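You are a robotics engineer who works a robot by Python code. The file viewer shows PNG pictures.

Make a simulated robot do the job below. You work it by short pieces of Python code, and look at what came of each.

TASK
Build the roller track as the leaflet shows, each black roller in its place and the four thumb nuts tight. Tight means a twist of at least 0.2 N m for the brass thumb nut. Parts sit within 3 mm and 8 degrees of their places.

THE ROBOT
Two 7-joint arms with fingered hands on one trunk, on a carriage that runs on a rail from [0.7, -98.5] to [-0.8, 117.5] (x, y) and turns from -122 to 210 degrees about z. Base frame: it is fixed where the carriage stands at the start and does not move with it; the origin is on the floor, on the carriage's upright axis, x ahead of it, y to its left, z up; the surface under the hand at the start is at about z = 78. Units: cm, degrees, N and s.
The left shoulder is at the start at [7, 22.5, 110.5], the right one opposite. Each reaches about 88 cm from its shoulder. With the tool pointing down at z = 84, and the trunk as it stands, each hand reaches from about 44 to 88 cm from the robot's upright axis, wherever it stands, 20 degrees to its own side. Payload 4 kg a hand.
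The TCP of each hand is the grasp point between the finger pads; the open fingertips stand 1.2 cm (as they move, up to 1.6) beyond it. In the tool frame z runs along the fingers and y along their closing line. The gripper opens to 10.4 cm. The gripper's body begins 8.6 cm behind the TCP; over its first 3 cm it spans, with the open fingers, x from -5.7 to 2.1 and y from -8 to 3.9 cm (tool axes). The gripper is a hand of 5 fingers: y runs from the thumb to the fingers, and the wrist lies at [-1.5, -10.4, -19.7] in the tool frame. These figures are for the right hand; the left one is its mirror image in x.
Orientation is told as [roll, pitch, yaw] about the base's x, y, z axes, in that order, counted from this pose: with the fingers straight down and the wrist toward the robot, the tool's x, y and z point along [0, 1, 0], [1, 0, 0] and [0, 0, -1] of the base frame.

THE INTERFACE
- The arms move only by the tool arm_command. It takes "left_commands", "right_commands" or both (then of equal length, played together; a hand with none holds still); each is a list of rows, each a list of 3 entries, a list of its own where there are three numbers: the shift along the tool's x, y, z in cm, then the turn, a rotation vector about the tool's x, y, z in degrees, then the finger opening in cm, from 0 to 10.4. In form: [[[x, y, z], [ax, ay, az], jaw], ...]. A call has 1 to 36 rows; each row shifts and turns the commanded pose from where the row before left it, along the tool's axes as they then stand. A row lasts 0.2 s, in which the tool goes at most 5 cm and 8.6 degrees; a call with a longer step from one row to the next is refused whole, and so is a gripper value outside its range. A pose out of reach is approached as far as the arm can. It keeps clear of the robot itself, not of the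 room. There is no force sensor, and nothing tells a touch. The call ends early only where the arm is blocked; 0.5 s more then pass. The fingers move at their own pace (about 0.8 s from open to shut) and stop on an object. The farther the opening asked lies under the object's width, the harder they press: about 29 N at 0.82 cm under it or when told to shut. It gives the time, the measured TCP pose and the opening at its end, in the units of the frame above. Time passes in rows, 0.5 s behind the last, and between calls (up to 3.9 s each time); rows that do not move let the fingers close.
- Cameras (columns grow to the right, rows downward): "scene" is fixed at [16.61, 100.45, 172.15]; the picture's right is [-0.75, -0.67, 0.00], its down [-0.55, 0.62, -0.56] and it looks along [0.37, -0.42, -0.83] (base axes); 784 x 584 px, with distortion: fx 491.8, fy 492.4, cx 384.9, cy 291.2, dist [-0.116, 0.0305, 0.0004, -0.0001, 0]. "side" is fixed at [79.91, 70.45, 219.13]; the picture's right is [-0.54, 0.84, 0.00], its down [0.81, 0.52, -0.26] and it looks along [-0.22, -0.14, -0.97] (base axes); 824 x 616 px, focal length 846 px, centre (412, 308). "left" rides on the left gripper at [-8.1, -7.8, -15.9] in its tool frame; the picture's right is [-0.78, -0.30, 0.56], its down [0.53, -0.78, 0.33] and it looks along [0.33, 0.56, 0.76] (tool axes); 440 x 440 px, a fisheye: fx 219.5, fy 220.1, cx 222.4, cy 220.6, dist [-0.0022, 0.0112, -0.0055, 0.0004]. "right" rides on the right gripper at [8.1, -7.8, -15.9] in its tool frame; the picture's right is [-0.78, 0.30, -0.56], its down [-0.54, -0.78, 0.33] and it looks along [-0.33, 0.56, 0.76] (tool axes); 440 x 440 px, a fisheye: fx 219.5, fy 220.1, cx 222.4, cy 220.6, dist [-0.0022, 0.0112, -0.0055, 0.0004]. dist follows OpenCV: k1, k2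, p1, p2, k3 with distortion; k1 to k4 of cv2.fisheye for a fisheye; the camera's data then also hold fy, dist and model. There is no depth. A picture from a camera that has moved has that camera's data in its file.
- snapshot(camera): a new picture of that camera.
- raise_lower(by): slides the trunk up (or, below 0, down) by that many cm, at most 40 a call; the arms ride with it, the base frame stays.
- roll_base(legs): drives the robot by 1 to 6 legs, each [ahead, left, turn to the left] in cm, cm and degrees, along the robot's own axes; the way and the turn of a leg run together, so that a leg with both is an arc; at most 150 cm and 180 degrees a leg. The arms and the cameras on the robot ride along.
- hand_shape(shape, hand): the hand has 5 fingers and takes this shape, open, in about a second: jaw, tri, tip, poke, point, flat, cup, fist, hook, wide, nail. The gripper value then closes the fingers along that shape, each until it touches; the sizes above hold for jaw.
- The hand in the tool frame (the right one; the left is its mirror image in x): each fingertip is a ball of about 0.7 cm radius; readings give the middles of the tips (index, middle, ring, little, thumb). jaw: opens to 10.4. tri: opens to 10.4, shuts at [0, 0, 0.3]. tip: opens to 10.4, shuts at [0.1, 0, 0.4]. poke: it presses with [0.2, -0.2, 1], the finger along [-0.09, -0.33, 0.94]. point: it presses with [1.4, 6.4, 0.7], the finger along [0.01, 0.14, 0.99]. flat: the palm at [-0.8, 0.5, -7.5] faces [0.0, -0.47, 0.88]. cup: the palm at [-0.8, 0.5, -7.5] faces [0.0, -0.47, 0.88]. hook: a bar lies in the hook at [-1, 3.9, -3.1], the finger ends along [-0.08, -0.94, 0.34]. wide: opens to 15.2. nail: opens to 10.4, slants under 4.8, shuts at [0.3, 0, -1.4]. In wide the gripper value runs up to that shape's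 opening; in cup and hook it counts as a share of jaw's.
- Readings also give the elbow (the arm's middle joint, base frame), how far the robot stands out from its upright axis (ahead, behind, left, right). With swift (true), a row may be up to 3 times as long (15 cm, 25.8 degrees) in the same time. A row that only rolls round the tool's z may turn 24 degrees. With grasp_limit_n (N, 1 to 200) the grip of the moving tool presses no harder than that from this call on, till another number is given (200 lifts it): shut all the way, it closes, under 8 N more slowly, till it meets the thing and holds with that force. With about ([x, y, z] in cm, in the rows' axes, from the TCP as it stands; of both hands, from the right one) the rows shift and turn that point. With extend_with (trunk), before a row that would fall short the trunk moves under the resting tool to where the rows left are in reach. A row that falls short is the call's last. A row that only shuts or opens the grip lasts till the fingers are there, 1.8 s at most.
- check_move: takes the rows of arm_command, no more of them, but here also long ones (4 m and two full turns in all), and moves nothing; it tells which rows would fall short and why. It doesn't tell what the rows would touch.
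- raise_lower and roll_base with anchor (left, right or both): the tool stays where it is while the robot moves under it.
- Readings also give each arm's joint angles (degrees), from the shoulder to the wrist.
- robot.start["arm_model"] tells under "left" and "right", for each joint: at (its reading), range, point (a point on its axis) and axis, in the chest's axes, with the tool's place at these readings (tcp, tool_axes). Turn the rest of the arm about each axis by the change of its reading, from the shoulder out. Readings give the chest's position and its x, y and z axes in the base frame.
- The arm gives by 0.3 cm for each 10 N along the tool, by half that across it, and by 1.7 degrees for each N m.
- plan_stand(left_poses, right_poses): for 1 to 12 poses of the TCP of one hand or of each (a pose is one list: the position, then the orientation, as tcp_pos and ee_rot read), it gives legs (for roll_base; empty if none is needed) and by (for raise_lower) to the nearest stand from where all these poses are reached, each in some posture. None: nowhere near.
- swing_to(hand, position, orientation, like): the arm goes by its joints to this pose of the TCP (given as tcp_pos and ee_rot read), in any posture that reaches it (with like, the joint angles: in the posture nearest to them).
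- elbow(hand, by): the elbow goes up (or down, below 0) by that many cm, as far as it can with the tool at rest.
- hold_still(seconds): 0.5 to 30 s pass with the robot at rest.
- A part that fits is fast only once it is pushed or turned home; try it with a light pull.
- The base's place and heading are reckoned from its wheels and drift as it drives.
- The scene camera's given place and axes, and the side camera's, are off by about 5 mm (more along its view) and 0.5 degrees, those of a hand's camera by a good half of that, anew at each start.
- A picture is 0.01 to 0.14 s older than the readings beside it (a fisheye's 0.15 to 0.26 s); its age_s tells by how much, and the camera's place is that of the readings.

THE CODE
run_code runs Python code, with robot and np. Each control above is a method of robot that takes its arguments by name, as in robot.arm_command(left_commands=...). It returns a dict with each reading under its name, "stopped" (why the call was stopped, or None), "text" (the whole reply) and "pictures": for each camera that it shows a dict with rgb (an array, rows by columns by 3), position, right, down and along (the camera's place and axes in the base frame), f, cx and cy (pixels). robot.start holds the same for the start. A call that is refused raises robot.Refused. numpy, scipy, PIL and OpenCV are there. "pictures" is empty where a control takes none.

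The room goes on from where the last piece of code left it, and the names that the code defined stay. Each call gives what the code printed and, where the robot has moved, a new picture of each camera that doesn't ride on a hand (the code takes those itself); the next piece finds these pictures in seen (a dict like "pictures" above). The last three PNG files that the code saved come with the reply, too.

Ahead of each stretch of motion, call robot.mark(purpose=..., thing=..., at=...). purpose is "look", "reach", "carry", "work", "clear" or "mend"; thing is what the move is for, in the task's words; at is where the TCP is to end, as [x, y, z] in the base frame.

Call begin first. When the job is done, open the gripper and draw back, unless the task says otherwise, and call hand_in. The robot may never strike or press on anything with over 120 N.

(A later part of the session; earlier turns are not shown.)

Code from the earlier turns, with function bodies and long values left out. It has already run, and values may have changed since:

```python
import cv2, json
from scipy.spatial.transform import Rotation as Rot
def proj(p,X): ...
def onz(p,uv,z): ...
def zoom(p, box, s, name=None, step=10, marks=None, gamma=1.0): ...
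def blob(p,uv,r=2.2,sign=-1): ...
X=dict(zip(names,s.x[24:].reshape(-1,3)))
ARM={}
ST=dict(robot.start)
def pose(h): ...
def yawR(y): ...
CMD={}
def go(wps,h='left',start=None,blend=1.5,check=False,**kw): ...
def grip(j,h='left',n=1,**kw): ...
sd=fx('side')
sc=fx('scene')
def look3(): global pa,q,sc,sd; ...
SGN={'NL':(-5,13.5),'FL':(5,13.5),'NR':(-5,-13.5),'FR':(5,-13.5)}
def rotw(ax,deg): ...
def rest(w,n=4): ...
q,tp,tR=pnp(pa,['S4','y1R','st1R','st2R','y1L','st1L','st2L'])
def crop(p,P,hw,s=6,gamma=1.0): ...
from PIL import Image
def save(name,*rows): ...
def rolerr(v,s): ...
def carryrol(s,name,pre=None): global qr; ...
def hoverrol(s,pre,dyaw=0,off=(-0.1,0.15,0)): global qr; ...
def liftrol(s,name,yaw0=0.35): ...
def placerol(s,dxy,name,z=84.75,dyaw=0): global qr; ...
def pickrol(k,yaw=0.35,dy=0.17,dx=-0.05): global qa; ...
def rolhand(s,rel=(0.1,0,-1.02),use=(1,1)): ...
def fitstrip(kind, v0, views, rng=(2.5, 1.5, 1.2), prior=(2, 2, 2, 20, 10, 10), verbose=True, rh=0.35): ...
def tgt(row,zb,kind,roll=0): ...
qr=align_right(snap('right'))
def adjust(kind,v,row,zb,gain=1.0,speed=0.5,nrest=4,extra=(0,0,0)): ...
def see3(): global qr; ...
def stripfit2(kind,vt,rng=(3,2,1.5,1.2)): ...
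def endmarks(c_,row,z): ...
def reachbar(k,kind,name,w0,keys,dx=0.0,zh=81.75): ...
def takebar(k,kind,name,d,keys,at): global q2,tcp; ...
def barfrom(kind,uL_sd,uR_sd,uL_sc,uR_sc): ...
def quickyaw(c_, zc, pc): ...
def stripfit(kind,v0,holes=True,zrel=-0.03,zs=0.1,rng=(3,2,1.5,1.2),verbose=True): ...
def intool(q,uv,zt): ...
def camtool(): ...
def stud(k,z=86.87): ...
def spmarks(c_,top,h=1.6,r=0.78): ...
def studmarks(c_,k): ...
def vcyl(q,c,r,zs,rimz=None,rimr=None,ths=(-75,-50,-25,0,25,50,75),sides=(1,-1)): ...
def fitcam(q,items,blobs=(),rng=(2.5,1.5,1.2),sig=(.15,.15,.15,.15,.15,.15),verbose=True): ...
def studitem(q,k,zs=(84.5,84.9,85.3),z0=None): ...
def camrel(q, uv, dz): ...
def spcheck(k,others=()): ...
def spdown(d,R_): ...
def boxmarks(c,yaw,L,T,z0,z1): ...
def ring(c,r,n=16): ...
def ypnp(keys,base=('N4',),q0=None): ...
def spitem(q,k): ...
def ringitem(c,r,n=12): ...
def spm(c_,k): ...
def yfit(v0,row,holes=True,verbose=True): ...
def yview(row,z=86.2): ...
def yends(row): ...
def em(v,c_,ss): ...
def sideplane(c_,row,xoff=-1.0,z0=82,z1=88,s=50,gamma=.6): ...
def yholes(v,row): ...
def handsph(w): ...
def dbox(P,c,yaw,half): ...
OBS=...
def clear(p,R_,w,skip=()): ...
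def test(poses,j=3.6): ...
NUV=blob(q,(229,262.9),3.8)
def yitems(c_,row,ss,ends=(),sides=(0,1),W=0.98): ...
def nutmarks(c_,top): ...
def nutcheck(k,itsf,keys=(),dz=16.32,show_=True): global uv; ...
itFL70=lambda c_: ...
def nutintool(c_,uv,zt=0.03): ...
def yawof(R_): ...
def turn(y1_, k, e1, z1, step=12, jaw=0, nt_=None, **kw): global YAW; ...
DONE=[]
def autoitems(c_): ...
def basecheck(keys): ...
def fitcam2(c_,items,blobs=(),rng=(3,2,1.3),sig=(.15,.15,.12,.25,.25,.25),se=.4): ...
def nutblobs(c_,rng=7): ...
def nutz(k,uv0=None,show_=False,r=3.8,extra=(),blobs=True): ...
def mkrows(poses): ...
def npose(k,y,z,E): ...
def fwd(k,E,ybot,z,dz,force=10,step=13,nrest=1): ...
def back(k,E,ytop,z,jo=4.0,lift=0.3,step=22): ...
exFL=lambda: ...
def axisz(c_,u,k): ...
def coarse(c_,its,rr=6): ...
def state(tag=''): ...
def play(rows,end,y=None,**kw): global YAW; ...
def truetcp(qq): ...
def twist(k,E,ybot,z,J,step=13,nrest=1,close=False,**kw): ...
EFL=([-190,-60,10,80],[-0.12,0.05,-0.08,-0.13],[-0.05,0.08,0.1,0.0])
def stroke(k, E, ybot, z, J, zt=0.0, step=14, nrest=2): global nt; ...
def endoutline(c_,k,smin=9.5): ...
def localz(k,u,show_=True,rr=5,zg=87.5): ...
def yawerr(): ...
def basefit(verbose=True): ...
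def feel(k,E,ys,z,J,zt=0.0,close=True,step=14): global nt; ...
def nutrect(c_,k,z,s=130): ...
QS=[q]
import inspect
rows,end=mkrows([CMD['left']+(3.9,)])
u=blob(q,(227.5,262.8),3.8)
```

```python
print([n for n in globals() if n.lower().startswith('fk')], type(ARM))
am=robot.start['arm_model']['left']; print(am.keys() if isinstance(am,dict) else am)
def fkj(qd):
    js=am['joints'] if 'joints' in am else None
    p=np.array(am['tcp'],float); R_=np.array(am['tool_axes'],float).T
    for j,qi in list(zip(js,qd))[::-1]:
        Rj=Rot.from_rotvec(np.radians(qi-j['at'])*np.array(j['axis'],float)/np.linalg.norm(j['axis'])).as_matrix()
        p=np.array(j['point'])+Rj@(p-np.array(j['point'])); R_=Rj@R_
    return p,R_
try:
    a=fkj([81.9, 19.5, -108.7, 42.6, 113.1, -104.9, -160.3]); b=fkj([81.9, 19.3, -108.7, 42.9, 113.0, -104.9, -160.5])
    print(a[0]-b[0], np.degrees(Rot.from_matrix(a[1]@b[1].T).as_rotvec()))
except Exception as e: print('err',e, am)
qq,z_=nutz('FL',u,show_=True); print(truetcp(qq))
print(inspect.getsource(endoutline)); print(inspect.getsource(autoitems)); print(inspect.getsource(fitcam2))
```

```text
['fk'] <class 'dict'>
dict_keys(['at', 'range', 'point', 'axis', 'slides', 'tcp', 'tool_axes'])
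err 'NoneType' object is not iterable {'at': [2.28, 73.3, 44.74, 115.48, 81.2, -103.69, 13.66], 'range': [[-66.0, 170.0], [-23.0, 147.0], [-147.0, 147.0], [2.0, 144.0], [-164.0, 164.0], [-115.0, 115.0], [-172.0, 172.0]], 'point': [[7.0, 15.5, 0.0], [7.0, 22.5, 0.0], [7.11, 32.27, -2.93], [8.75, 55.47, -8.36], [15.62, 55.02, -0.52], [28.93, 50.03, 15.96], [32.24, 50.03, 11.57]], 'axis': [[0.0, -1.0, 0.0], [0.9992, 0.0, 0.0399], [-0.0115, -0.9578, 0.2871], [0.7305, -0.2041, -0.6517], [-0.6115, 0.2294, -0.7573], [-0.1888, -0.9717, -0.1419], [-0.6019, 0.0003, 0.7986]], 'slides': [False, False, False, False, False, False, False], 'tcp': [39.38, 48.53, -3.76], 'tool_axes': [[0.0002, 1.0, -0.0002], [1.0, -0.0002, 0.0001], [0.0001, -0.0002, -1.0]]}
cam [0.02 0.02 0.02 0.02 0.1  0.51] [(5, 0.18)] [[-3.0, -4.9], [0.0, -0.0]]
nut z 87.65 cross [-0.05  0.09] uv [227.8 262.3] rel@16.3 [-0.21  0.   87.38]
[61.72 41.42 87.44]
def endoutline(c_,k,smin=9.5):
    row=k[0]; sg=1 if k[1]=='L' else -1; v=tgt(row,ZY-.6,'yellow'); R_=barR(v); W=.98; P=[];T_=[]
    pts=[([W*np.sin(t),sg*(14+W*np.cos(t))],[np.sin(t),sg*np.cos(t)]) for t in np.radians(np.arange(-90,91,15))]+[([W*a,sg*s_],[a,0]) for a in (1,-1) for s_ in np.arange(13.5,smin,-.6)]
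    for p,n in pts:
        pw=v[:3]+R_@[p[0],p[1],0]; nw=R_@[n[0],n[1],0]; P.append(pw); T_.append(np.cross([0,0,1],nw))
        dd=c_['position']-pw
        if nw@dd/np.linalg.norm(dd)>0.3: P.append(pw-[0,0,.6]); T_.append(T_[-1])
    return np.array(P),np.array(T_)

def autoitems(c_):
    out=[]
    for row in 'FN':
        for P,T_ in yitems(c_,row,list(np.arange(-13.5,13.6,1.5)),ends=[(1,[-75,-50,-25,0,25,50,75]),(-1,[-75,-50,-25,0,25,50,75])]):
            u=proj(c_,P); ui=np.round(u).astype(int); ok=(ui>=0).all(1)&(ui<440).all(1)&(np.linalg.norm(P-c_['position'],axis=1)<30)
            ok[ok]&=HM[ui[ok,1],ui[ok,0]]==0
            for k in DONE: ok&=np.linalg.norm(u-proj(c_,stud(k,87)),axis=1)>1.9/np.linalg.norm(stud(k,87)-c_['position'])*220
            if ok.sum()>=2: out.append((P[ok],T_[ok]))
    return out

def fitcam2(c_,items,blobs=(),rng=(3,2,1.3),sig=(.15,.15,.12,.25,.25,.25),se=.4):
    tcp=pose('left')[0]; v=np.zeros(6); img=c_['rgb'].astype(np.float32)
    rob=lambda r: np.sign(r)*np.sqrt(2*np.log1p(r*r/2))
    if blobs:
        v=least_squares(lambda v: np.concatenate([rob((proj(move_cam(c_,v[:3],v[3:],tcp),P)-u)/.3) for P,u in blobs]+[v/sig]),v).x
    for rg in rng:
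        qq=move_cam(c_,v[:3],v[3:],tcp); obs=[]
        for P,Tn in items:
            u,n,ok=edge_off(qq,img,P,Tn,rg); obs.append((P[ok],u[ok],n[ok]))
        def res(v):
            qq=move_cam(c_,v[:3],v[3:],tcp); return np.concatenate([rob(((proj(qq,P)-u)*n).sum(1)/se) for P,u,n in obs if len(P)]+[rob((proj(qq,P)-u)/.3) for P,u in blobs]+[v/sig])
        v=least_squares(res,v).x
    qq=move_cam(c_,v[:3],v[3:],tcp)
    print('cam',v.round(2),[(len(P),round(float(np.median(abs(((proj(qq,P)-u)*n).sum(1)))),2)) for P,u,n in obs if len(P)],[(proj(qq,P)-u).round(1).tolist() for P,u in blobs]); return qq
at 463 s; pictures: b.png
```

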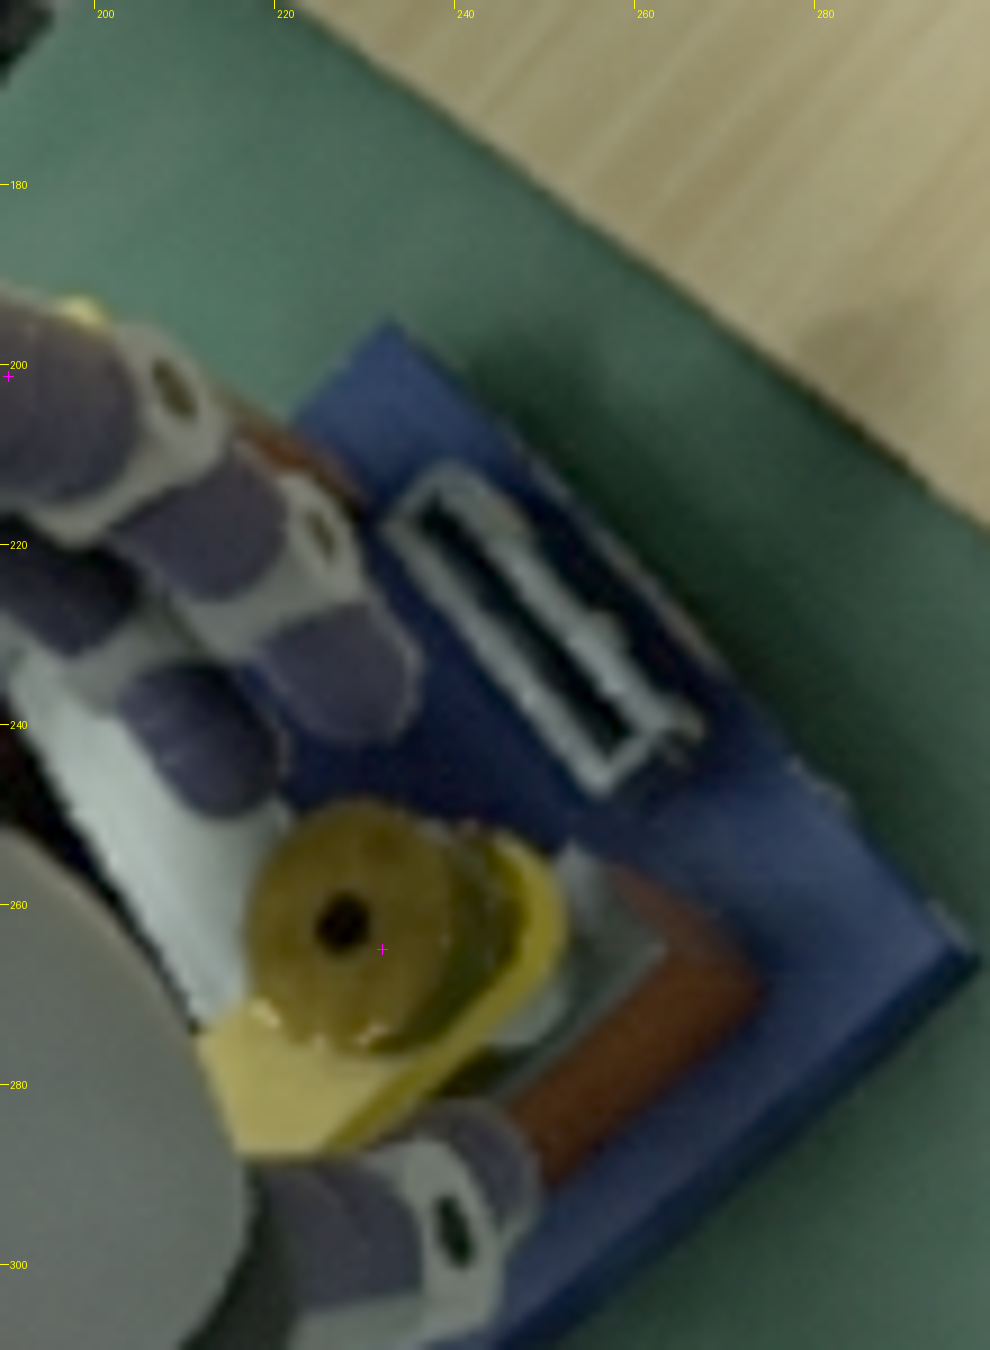

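```python
print(stud('FL'),SGN)
DONE.append('FL'); BASE=basefit(); BASE=basefit(); print(stud('FL'))
print(axisz(q,u,'FL')); localz('FL',u)
def fkj(qd):
    p=np.array(am['tcp'],float); R_=np.array(am['tool_axes'],float).T
    for i in range(6,-1,-1):
        Rj=Rot.from_rotvec(np.radians(qd[i]-am['at'][i])*np.array(am['axis'][i],float)/np.linalg.norm(am['axis'][i])).as_matrix()
        p=np.array(am['point'][i])+Rj@(p-np.array(am['point'][i])); R_=Rj@R_
    return p,R_
a=fkj([81.9, 19.5, -108.7, 42.6, 113.1, -104.9, -160.3]); b=fkj([81.9, 19.3, -108.7, 42.9, 113.0, -104.9, -160.5])
print(a[0]-b[0], np.degrees(Rot.from_matrix(a[1]@b[1].T).as_rotvec()))
```

```text
[61.84 41.42 86.87] {'NL': (-5, 13.5), 'FL': (5, 13.5), 'NR': (-5, -13.5), 'FR': (5, -13.5)}
base [55.86 28.32 -3.69] [35, 45] was [55.92 28.3  -3.95]
base [55.86 28.32 -3.69] [35, 45] was [55.86 28.32 -3.69]
[61.72 41.47 86.87]
(np.float64(87.55), array([ 0., -0.]))
local shift 0.5 -1.0 25 nut z 87.57 cross [ 0.05 -0.09]
[0.06 0.29 0.03] [ 0.13 -0.06  0.67]
at 463 s; pictures: b.png
```

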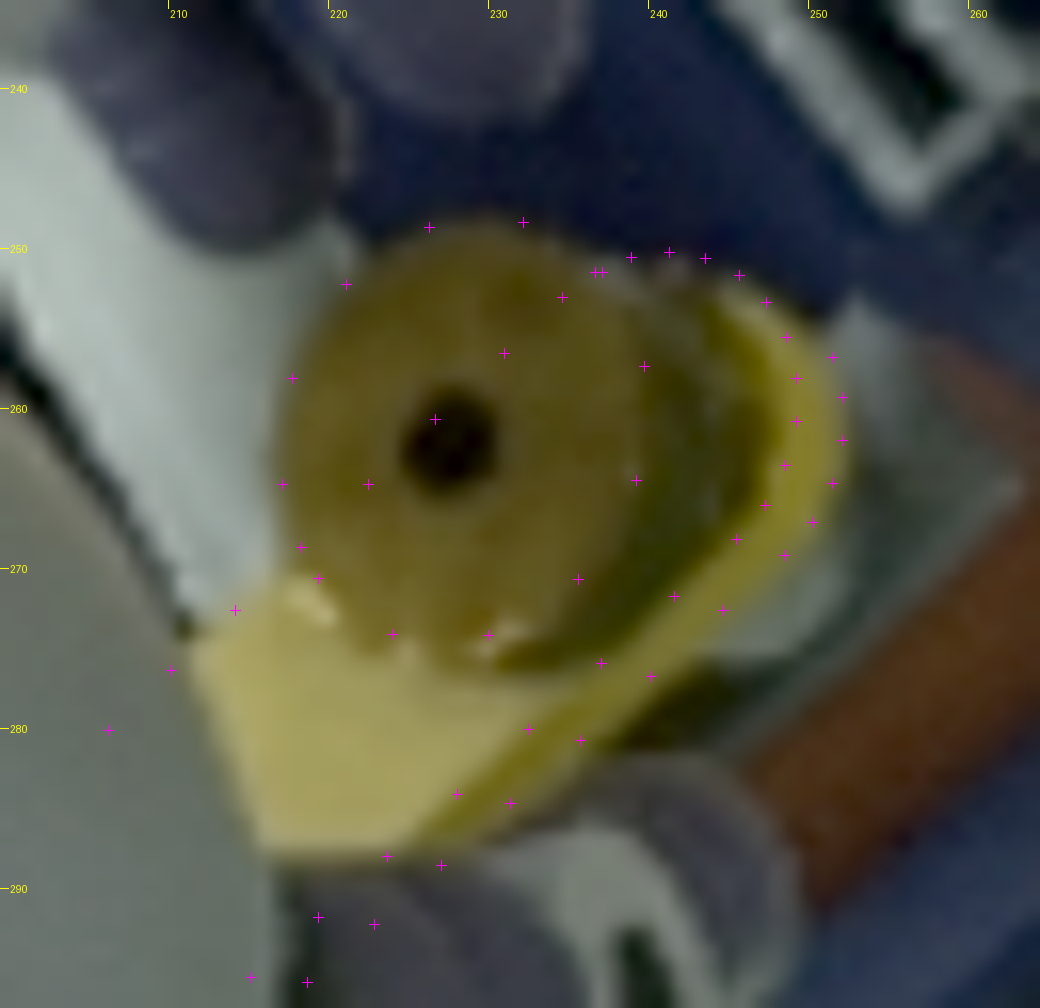

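```python
for k in ('FL','FR','NL','NR'): OBS[k]=(np.r_[stud(k)[:2],86.8],0,[1.2,1.2,.65])
OBS['base']=([BASE[0],BASE[1],79],BASE[2],[7,17,1])
Rb_=rotw([0,0,1],BASE[2])
OBS['F']=(np.array([BASE[0],BASE[1],83.1])+Rb_@[5,0,0],BASE[2],[1,15,3.1]); OBS['N']=(np.array([BASE[0],BASE[1],83.1])+Rb_@[-5,0,0],BASE[2],[1,15,3.1])
p0,R0_=CMD['left']; N=X['N2'].copy()
for y in (-135,-120,-105,-90): print(y,clear(np.r_[N[:2],79.7],yawR(y),3.7,skip=('tray',)))
wps=[(p0+[0,0,2.6],yawR(-196),3.7,1.6),(np.array([52.,47.5,90.3]),yawR(-150),3.7,3),(np.array([41.5,51.,85.5]),yawR(-110),3.7,3),(np.r_[N[:2],82.0],yawR(-105),3.7,1.6)]
go(wps,start=CMD['left'],check=True)
print(crop(sd,N,20).shape)
save('a.png',[crop(sd,N,30,8),crop(sc,N,30,8)])
```

```text
-135 [('NL', 7.88), ('N', 8.21)]
-120 [('NL', 7.82), ('N', 8.07)]
-105 [('NL', 7.33), ('N', 7.52)]
-90 [('NL', 7.36), ('base', 7.47)]
17 every row is in reach
left fingertips at the last pose, as now bent (base frame): [[38.0, 49.0, 81.8], [39.7, 48.6, 81.8], [42.1, 51.4, 87.9], [43.2, 51.2, 88.4], [40.2, 54.1, 81.9]]
(240, 240, 3)
at 463 s; pictures: scene, side, a.png
```

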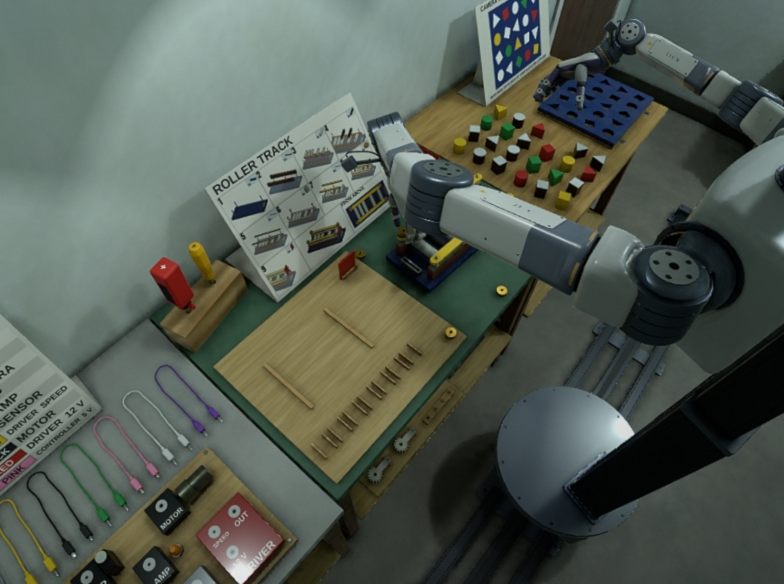

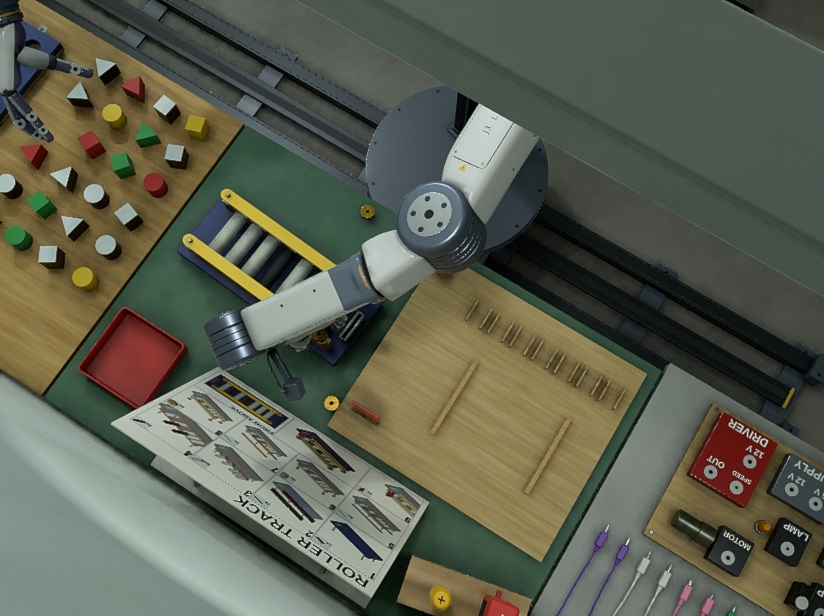

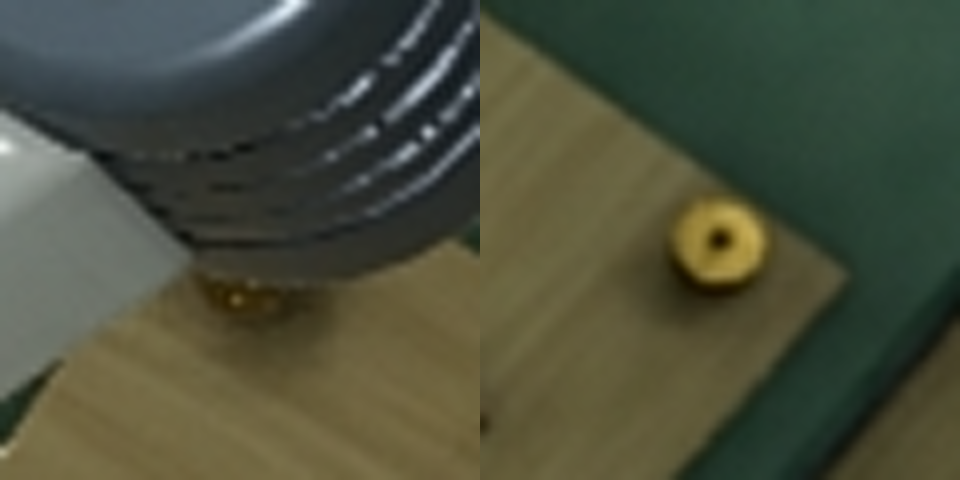

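```python
robot.mark(purpose='reach',thing='brass thumb nut',at=[N[0],N[1],79.7])
go(wps,start=CMD['left']); YAW=-105
see3(); QN2=q
u=blob(q,blob(q,proj(q,N),4),3.2); P=onz(q,u,79.77); p,R_=pose('left'); print('uv',u,proj(q,N),'nut',P,'in tool',R_.T@(P-p), 'vs CMD',CMD['left'][1].T@(P-CMD['left'][0]))
zoom(q,(110,130,330,350),5,'a.png',step=20,gamma=.7,marks=np.vstack([proj(q,ring(P,1.2,12)),proj(q,np.array([stud(k,87.35) for k in ('FL','NL')]))]))
```

```text
rows 17 err [-0.2  -0.11  0.1 ] [0.37 0.21 0.2 ]
t 466.7 stopped None pos [39.48, 51.36, 82.1] rot [-0.3, 0.3, -104.8] w 3.68 q [75.8, 78.7, -114.8, 115.8, 111.8, -38.3, -76.1] elbow [28.74, 82.86, 119.95] chest [-0.38, 33.0, 122.63]
  tips [[-0.94, 2.5, 0.44], [0.96, 2.55, 0.35], [2.54, -0.57, -5.45], [3.6, -0.88, -6.21], [-0.02, -2.69, 0.28]]
right shift [[-0.28999999165534973, -0.23999999463558197], [-0.5400000214576721, -0.2199999988079071], [-0.5799999833106995, -0.15000000596046448]]
uv [241.68 267.71] [240.58 267.31] nut [39.63 51.56 79.77] in tool [ 0.1  -0.22  2.33] vs CMD [-0.07 -0.07  2.23]
at 467 s; pictures: scene, side, a.png
```

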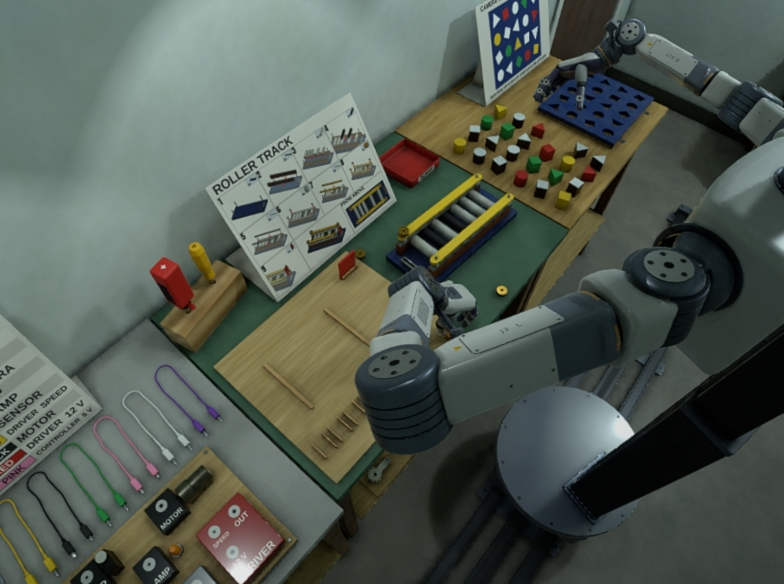

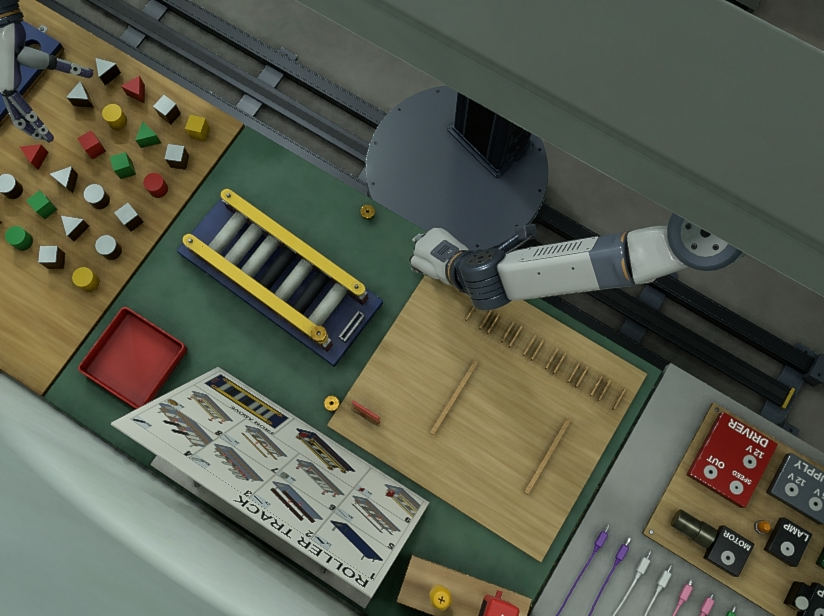

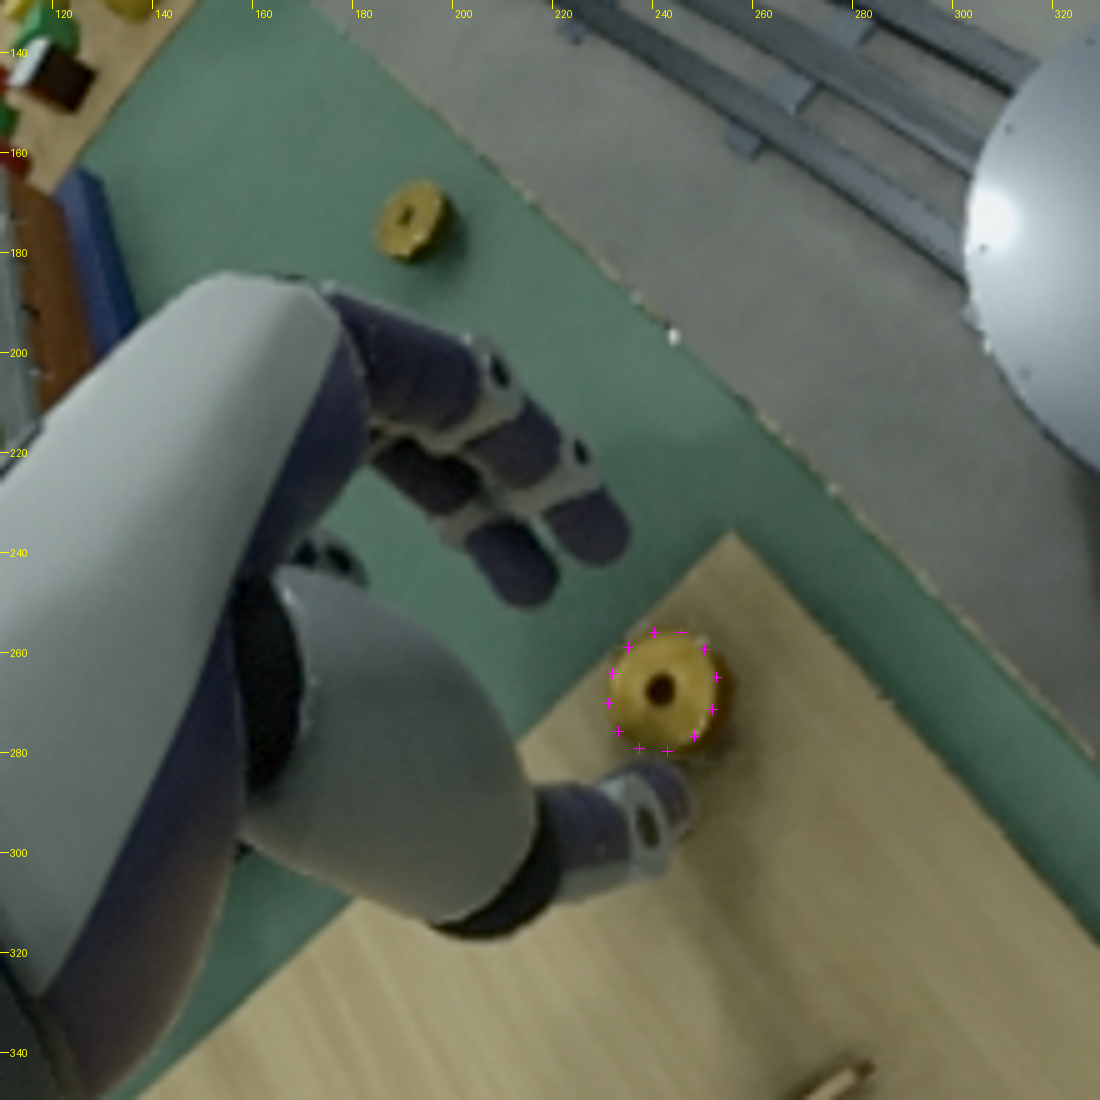

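```python
BASE=basefit(); s=stud('FL',87.35)
ims=[]
for c_,hw,sc_ in ((sd,20,12),(sc,20,12),(qr,20,12),(q,20,12)):
    u0=proj(c_,s); x0=int(u0[0])-hw; y0=int(u0[1])-hw
    m=np.vstack([proj(c_,ring(s,1.2,12)),[u0],[proj(c_,stud('NL'))]])
    ims.append(np.array(zoom(c_,(x0,y0,x0+2*hw,y0+2*hw),sc_,gamma=.7,marks=m)))
save('a.png',ims[:2],ims[2:])
Image.fromarray(cv2.resize(q['rgb'],None,fx=2.5,fy=2.5)).save('b.png')
```

```text
base [55.92 28.32 -3.76] [53, 58] was [55.86 28.32 -3.69]
at 467 s; pictures: a.png, b.png
```

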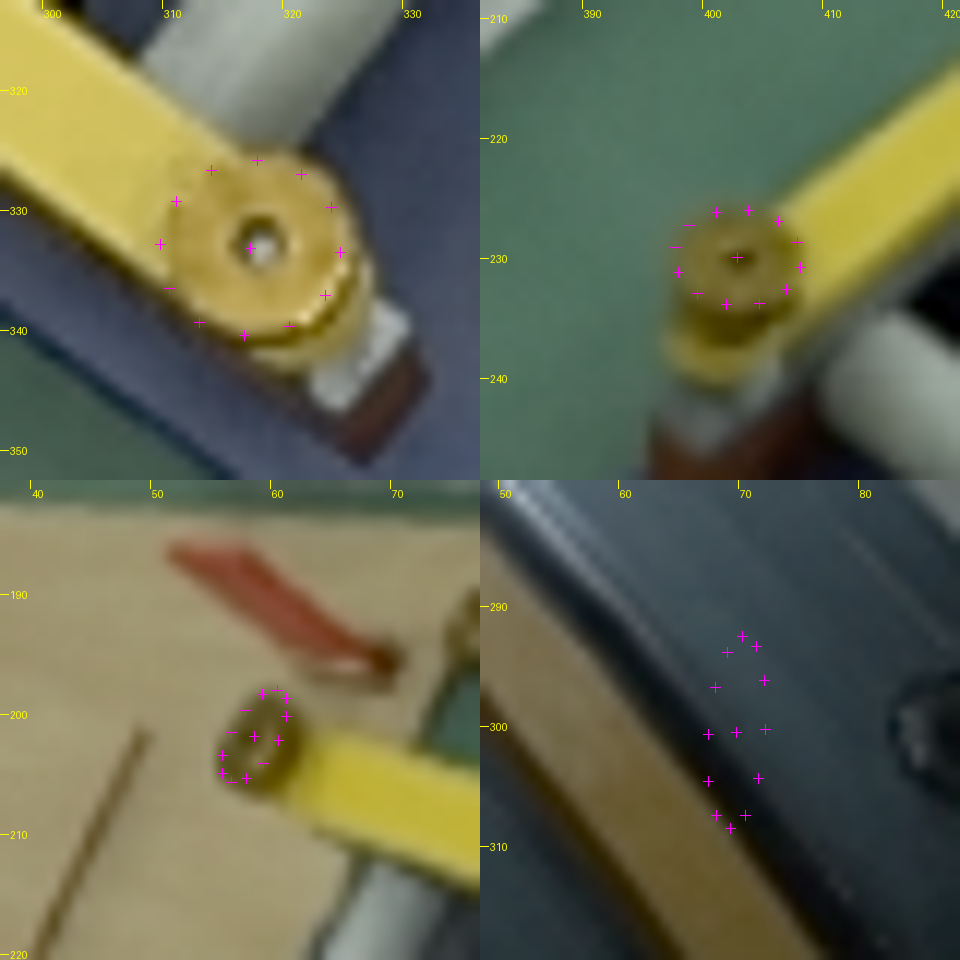

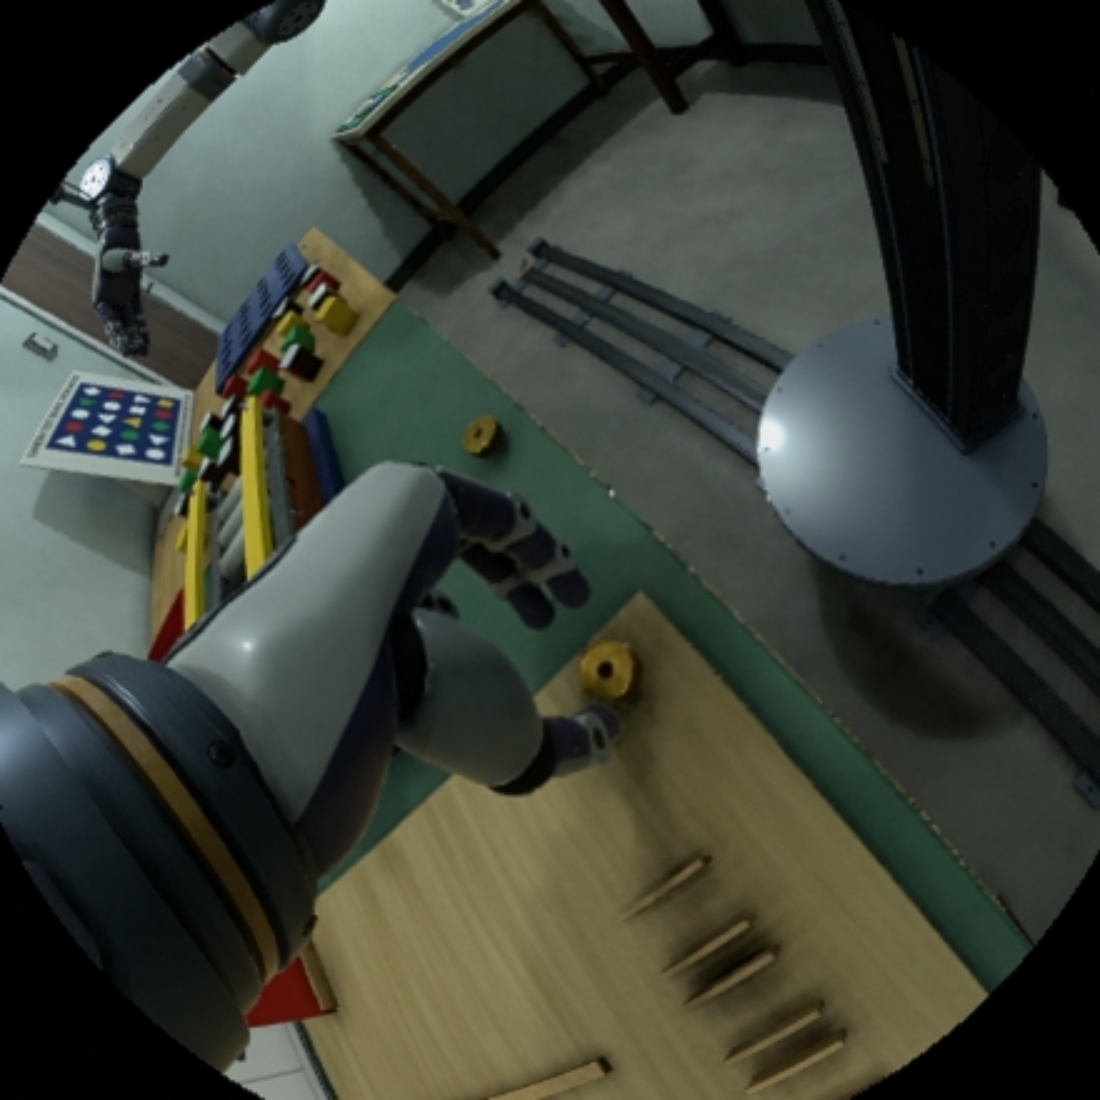

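```python
pc,Rc=CMD['left']; g=pc+Rc@[.08,-.07,0]; g[2]=79.68
go([(g+[0,0,.5],Rc,3.7,1.2),(g,Rc,3.7,.5)],start=CMD['left'],blend=1)
look3(); u=blob(q,NUV,3.8); print(u,nutintool(q,u,0.05)); a1=crop(q,pose('left')[0],40,7,.6)
grip(0,grasp_limit_n=8); state()
look3(); u=blob(q,NUV,3.8); print(u,nutintool(q,u,0.05)); save('a.png',[a1,crop(q,pose('left')[0],40,7,.6)])
```

```text
rows 4 err [-0.04 -0.04  0.24] [0.27 0.24 0.2 ]
t 467.9 stopped None pos [39.73, 51.48, 79.92] rot [-0.3, 0.2, -104.8] w 3.68 q [72.8, 76.6, -115.0, 112.8, 113.2, -35.8, -79.2] elbow [29.45, 82.34, 119.0] chest [-0.37, 32.99, 122.62]
  tips [[-0.94, 2.5, 0.44], [0.96, 2.55, 0.35], [2.54, -0.57, -5.45], [3.6, -0.88, -6.21], [-0.02, -2.69, 0.28]]
[227.8  263.82] [ 0.16 -0.08  0.05]
t 469.6 stopped None pos [39.74, 51.49, 79.92] rot [-0.3, 0.2, -104.8] w 1.92 q [72.7, 76.6, -115.0, 112.8, 113.2, -35.8, -79.1] elbow [29.45, 82.34, 119.0] chest [-0.36, 32.99, 122.62]
  tips [[-0.88, 1.68, 0.34], [0.91, 1.63, 0.36], [2.45, -0.66, -6.12], [3.52, -0.87, -6.69], [0.05, -1.62, 0.18]]
 yaw -105 err tool [-0.02  0.04 -0.24] rot [0.27 0.24 0.2 ] w 1.92 tips [[-0.88, 1.68], [0.91, 1.63], [0.05, -1.62]]
[227.52 260.35] [0.07 0.22 0.05]
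at 470 s; pictures: scene, side, a.png
```

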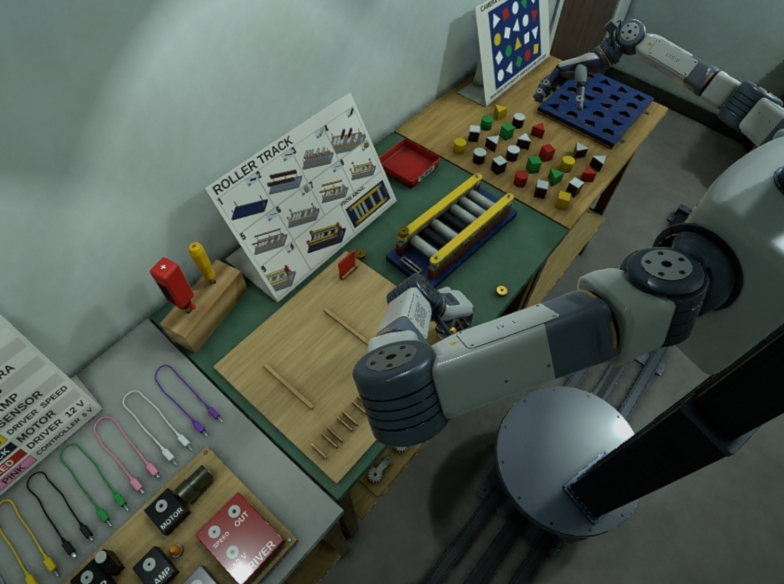

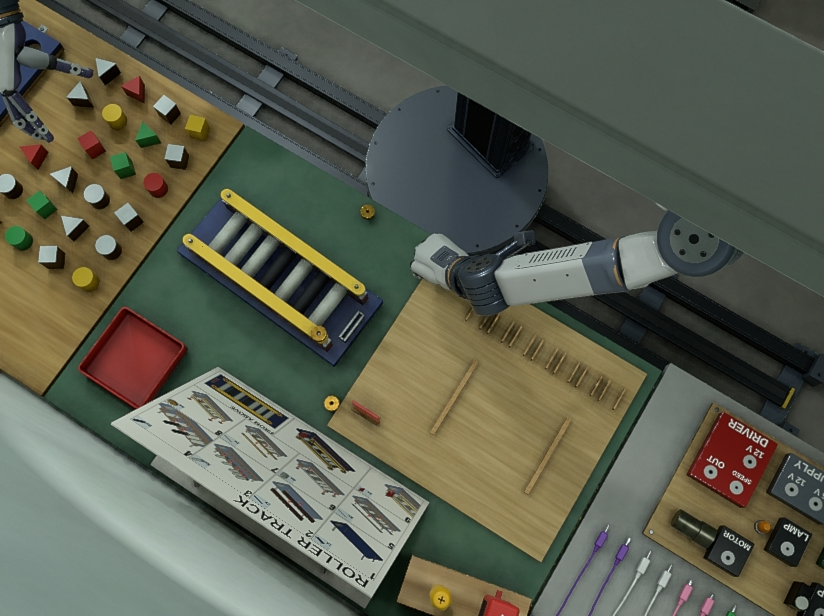

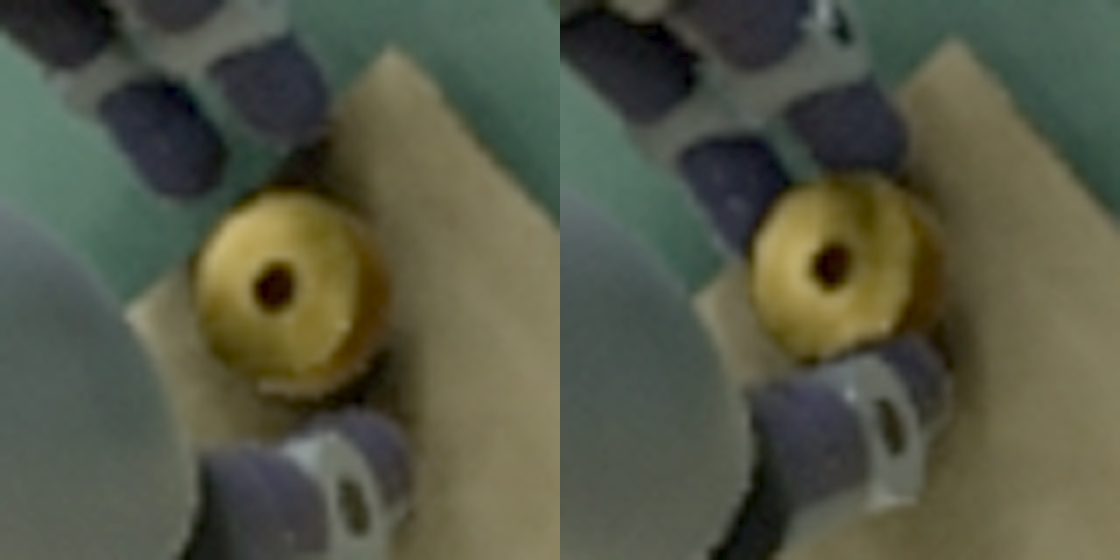

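```python
nt=np.array([.05,.18,0]); E0=([-210,90],[0,0],[0,0]); k='NL'
p0,R0_=CMD['left']; ph,Rh=npose(k,70,88.85,E0); print(ph)
wps=[(p0+[0,0,1.2],R0_,0,.7),(p0+[.3,-.2,4.5],yawR(-95),0,1.6),(np.array([44.,48.5,89.5]),yawR(-55),0,2.5),(np.array([49.,44.3,90.4]),yawR(10),0,2.5),(ph+[0,0,1.2],yawR(60),0,2.5),(ph,Rh,0,.8)]
wps+=rest(wps[-1],4)
go(wps,start=CMD['left'],check=True)
for y in range(-210,71,20): print(y,clear(stud(k,87.3),yawR(y),4.2,skip=('N','NL')),end='; ')
```

```text
[51.8  41.93 88.85]
29 every row is in reach
left fingertips at the last pose, as now bent (base frame): [[53.1, 43.2, 88.6], [51.4, 43.7, 88.6], [49.1, 42.1, 95.1], [48.0, 42.3, 95.7], [51.1, 40.4, 88.8]]
-210 [('FL', 4.74), ('F', 5.28)]; -190 [('FL', 4.32), ('F', 4.96)]; -170 [('FL', 4.32), ('F', 5.03)]; -150 [('FL', 4.89), ('F', 5.52)]; -130 [('FL', 5.93), ('base', 6.15)]; -110 [('base', 6.15), ('FL', 6.31)]; -90 [('FL', 5.64), ('base', 6.15)]; -70 [('FL', 5.27), ('F', 5.85)]; -50 [('FL', 4.56), ('F', 4.82)]; -30 [('FL', 3.76), ('F', 4.22)]; -10 [('FL', 3.52), ('F', 4.09)]; 10 [('FL', 3.86), ('F', 4.47)]; 30 [('FL', 4.04), ('F', 4.7)]; 50 [('FL', 4.93), ('F', 5.45)]; 70 [('base', 6.15), ('FL', 6.24)];
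at 470 s; pictures: scene, side
```

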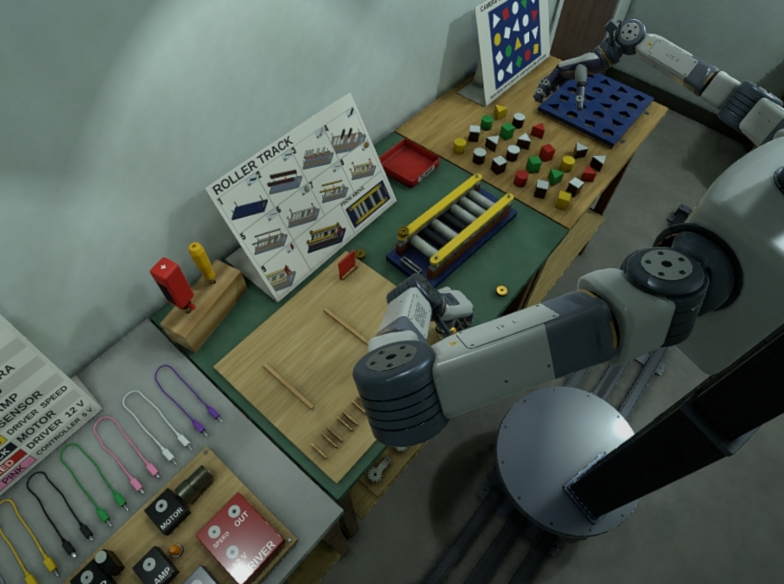

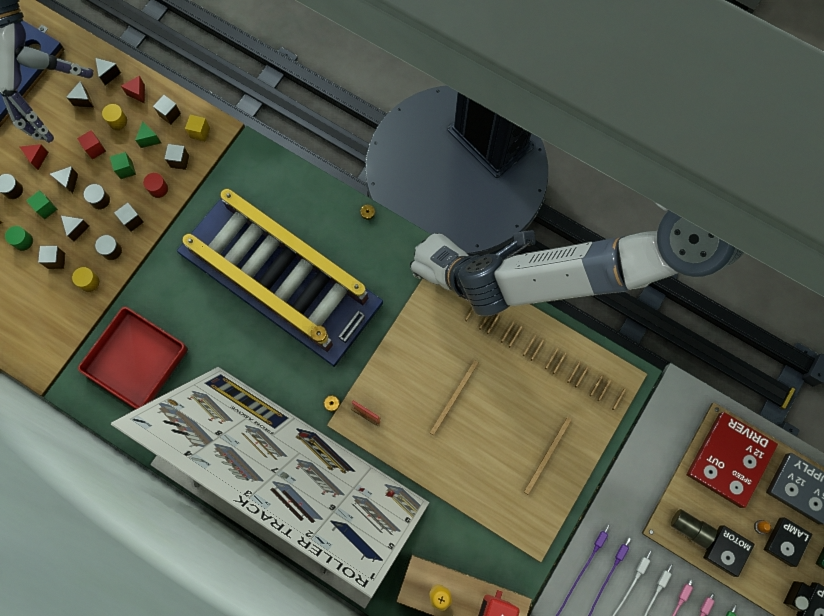

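```python
ims=[]
for k_ in ('NL','NR','FR'):
    s=stud(k_); u0=proj(sd,s); u=blob(sd,u0,2.0,sign=1); print(k_,u0,u,onz(sd,u,86.87)-s)
    x0=int(u0[0])-12; y0=int(u0[1])-12
    ims.append(np.array(zoom(sd,(x0,y0,x0+24,y0+24),20,gamma=1,marks=np.vstack([[u0],proj(sd,ring(stud(k_,86.15),.98,12))]))))
ims2=[]
for k_ in ('NL','NR','FR'):
    u0=proj(sc,stud(k_)); x0=int(u0[0])-12; y0=int(u0[1])-12
    ims2.append(np.array(zoom(sc,(x0,y0,x0+24,y0+24),20,gamma=1,marks=np.vstack([[u0],proj(sc,ring(stud(k_,86.15),.98,12))]))))
save('a.png',ims,ims2)
```

```text
NL [355.42 285.72] [355.63 282.59] [-0.46 -0.26  0.  ]
NR [227.3  194.29] [225.25 189.99] [-0.45 -0.74  0.  ]
FR [188.75 239.67] [188.84 239.26] [-0.07 -0.03  0.  ]
at 470 s; pictures: a.png
```

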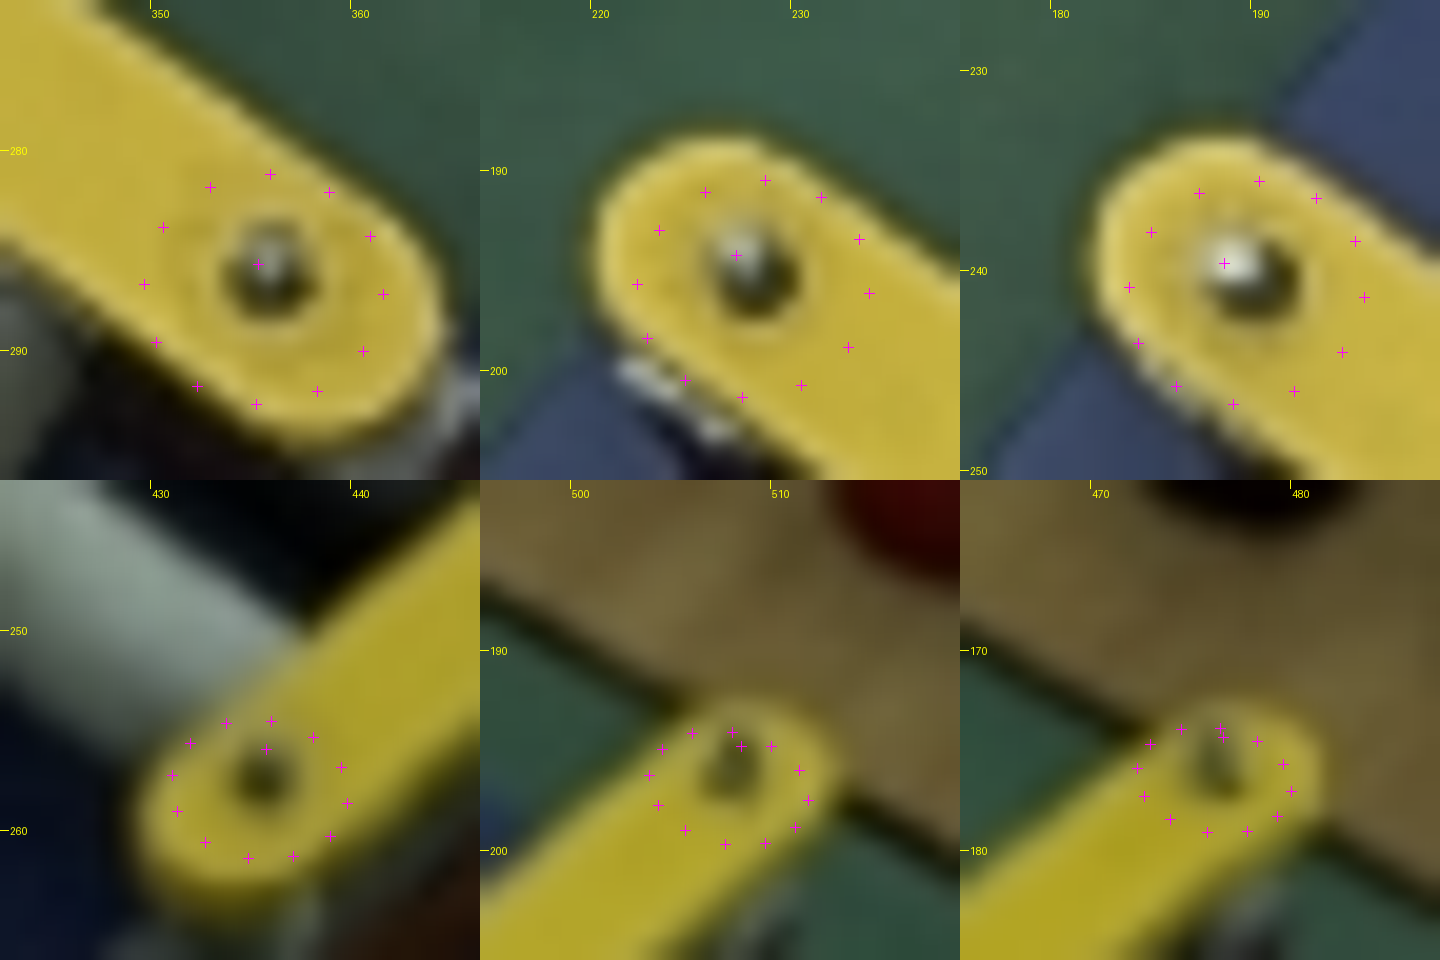

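```python
X.pop('N2'); robot.mark(purpose='carry',thing='brass thumb nut',at=[ph[0],ph[1],87.7])
go(wps,start=CMD['left']); YAW=70
see3(); u=blob(q,(227.5,260.4),3.8); print('uv',u,'nt',nutintool(q,u,.03)); QH2=q
qq,z_=nutz('NL',u,show_=False); print(truetcp(qq))
top=camrel(qq,u,16.3)
m=np.vstack([proj(qq,a) for a,b in autoitems(q)]+[proj(qq,ring(top,1.2,12)),proj(qq,np.array([stud(k_) for k_ in ('NL','NR','FR')]+[stud('FL',87.35)]))])
zoom(q,(130,130,400,400),5,'a.png',step=20,gamma=.65,marks=m)
```

```text
rows 29 err [-0.15 -0.11  0.15] [ 0.19 -0.07 -0.  ]
t 475.9 stopped None pos [51.65, 41.82, 89.0] rot [0.0, -0.2, 70.0] w 1.84 q [79.5, 35.7, -102.6, 107.0, 62.7, -109.7, 158.7] elbow [44.32, 63.57, 117.42] chest [-0.35, 32.96, 123.15]
  tips [[-0.88, 1.68, 0.34], [0.87, 1.48, 0.32], [2.5, -0.51, -6.6], [3.65, -0.53, -7.08], [0.01, -1.67, 0.36]]
right shift [[-0.20999999344348907, -0.14000000059604645], [-0.47999998927116394, -0.25], [-0.5199999809265137, -0.12999999523162842]]
uv [227.24 261.11] nt [0.07 0.15 0.03]
cam [ 0.36  0.07  0.1  -0.04  0.17  0.11] [(10, 0.4), (9, 0.22), (11, 0.24), (10, 0.42)] [[-0.1, 0.2], [-0.3, 0.1]]
nut z 88.97 cross [0.07 0.03] uv [227.2 261.1] rel@16.3 [ 0.08  0.01 89.01]
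[51.92 41.94 89.06]
at 476 s; pictures: scene, side, a.png
```

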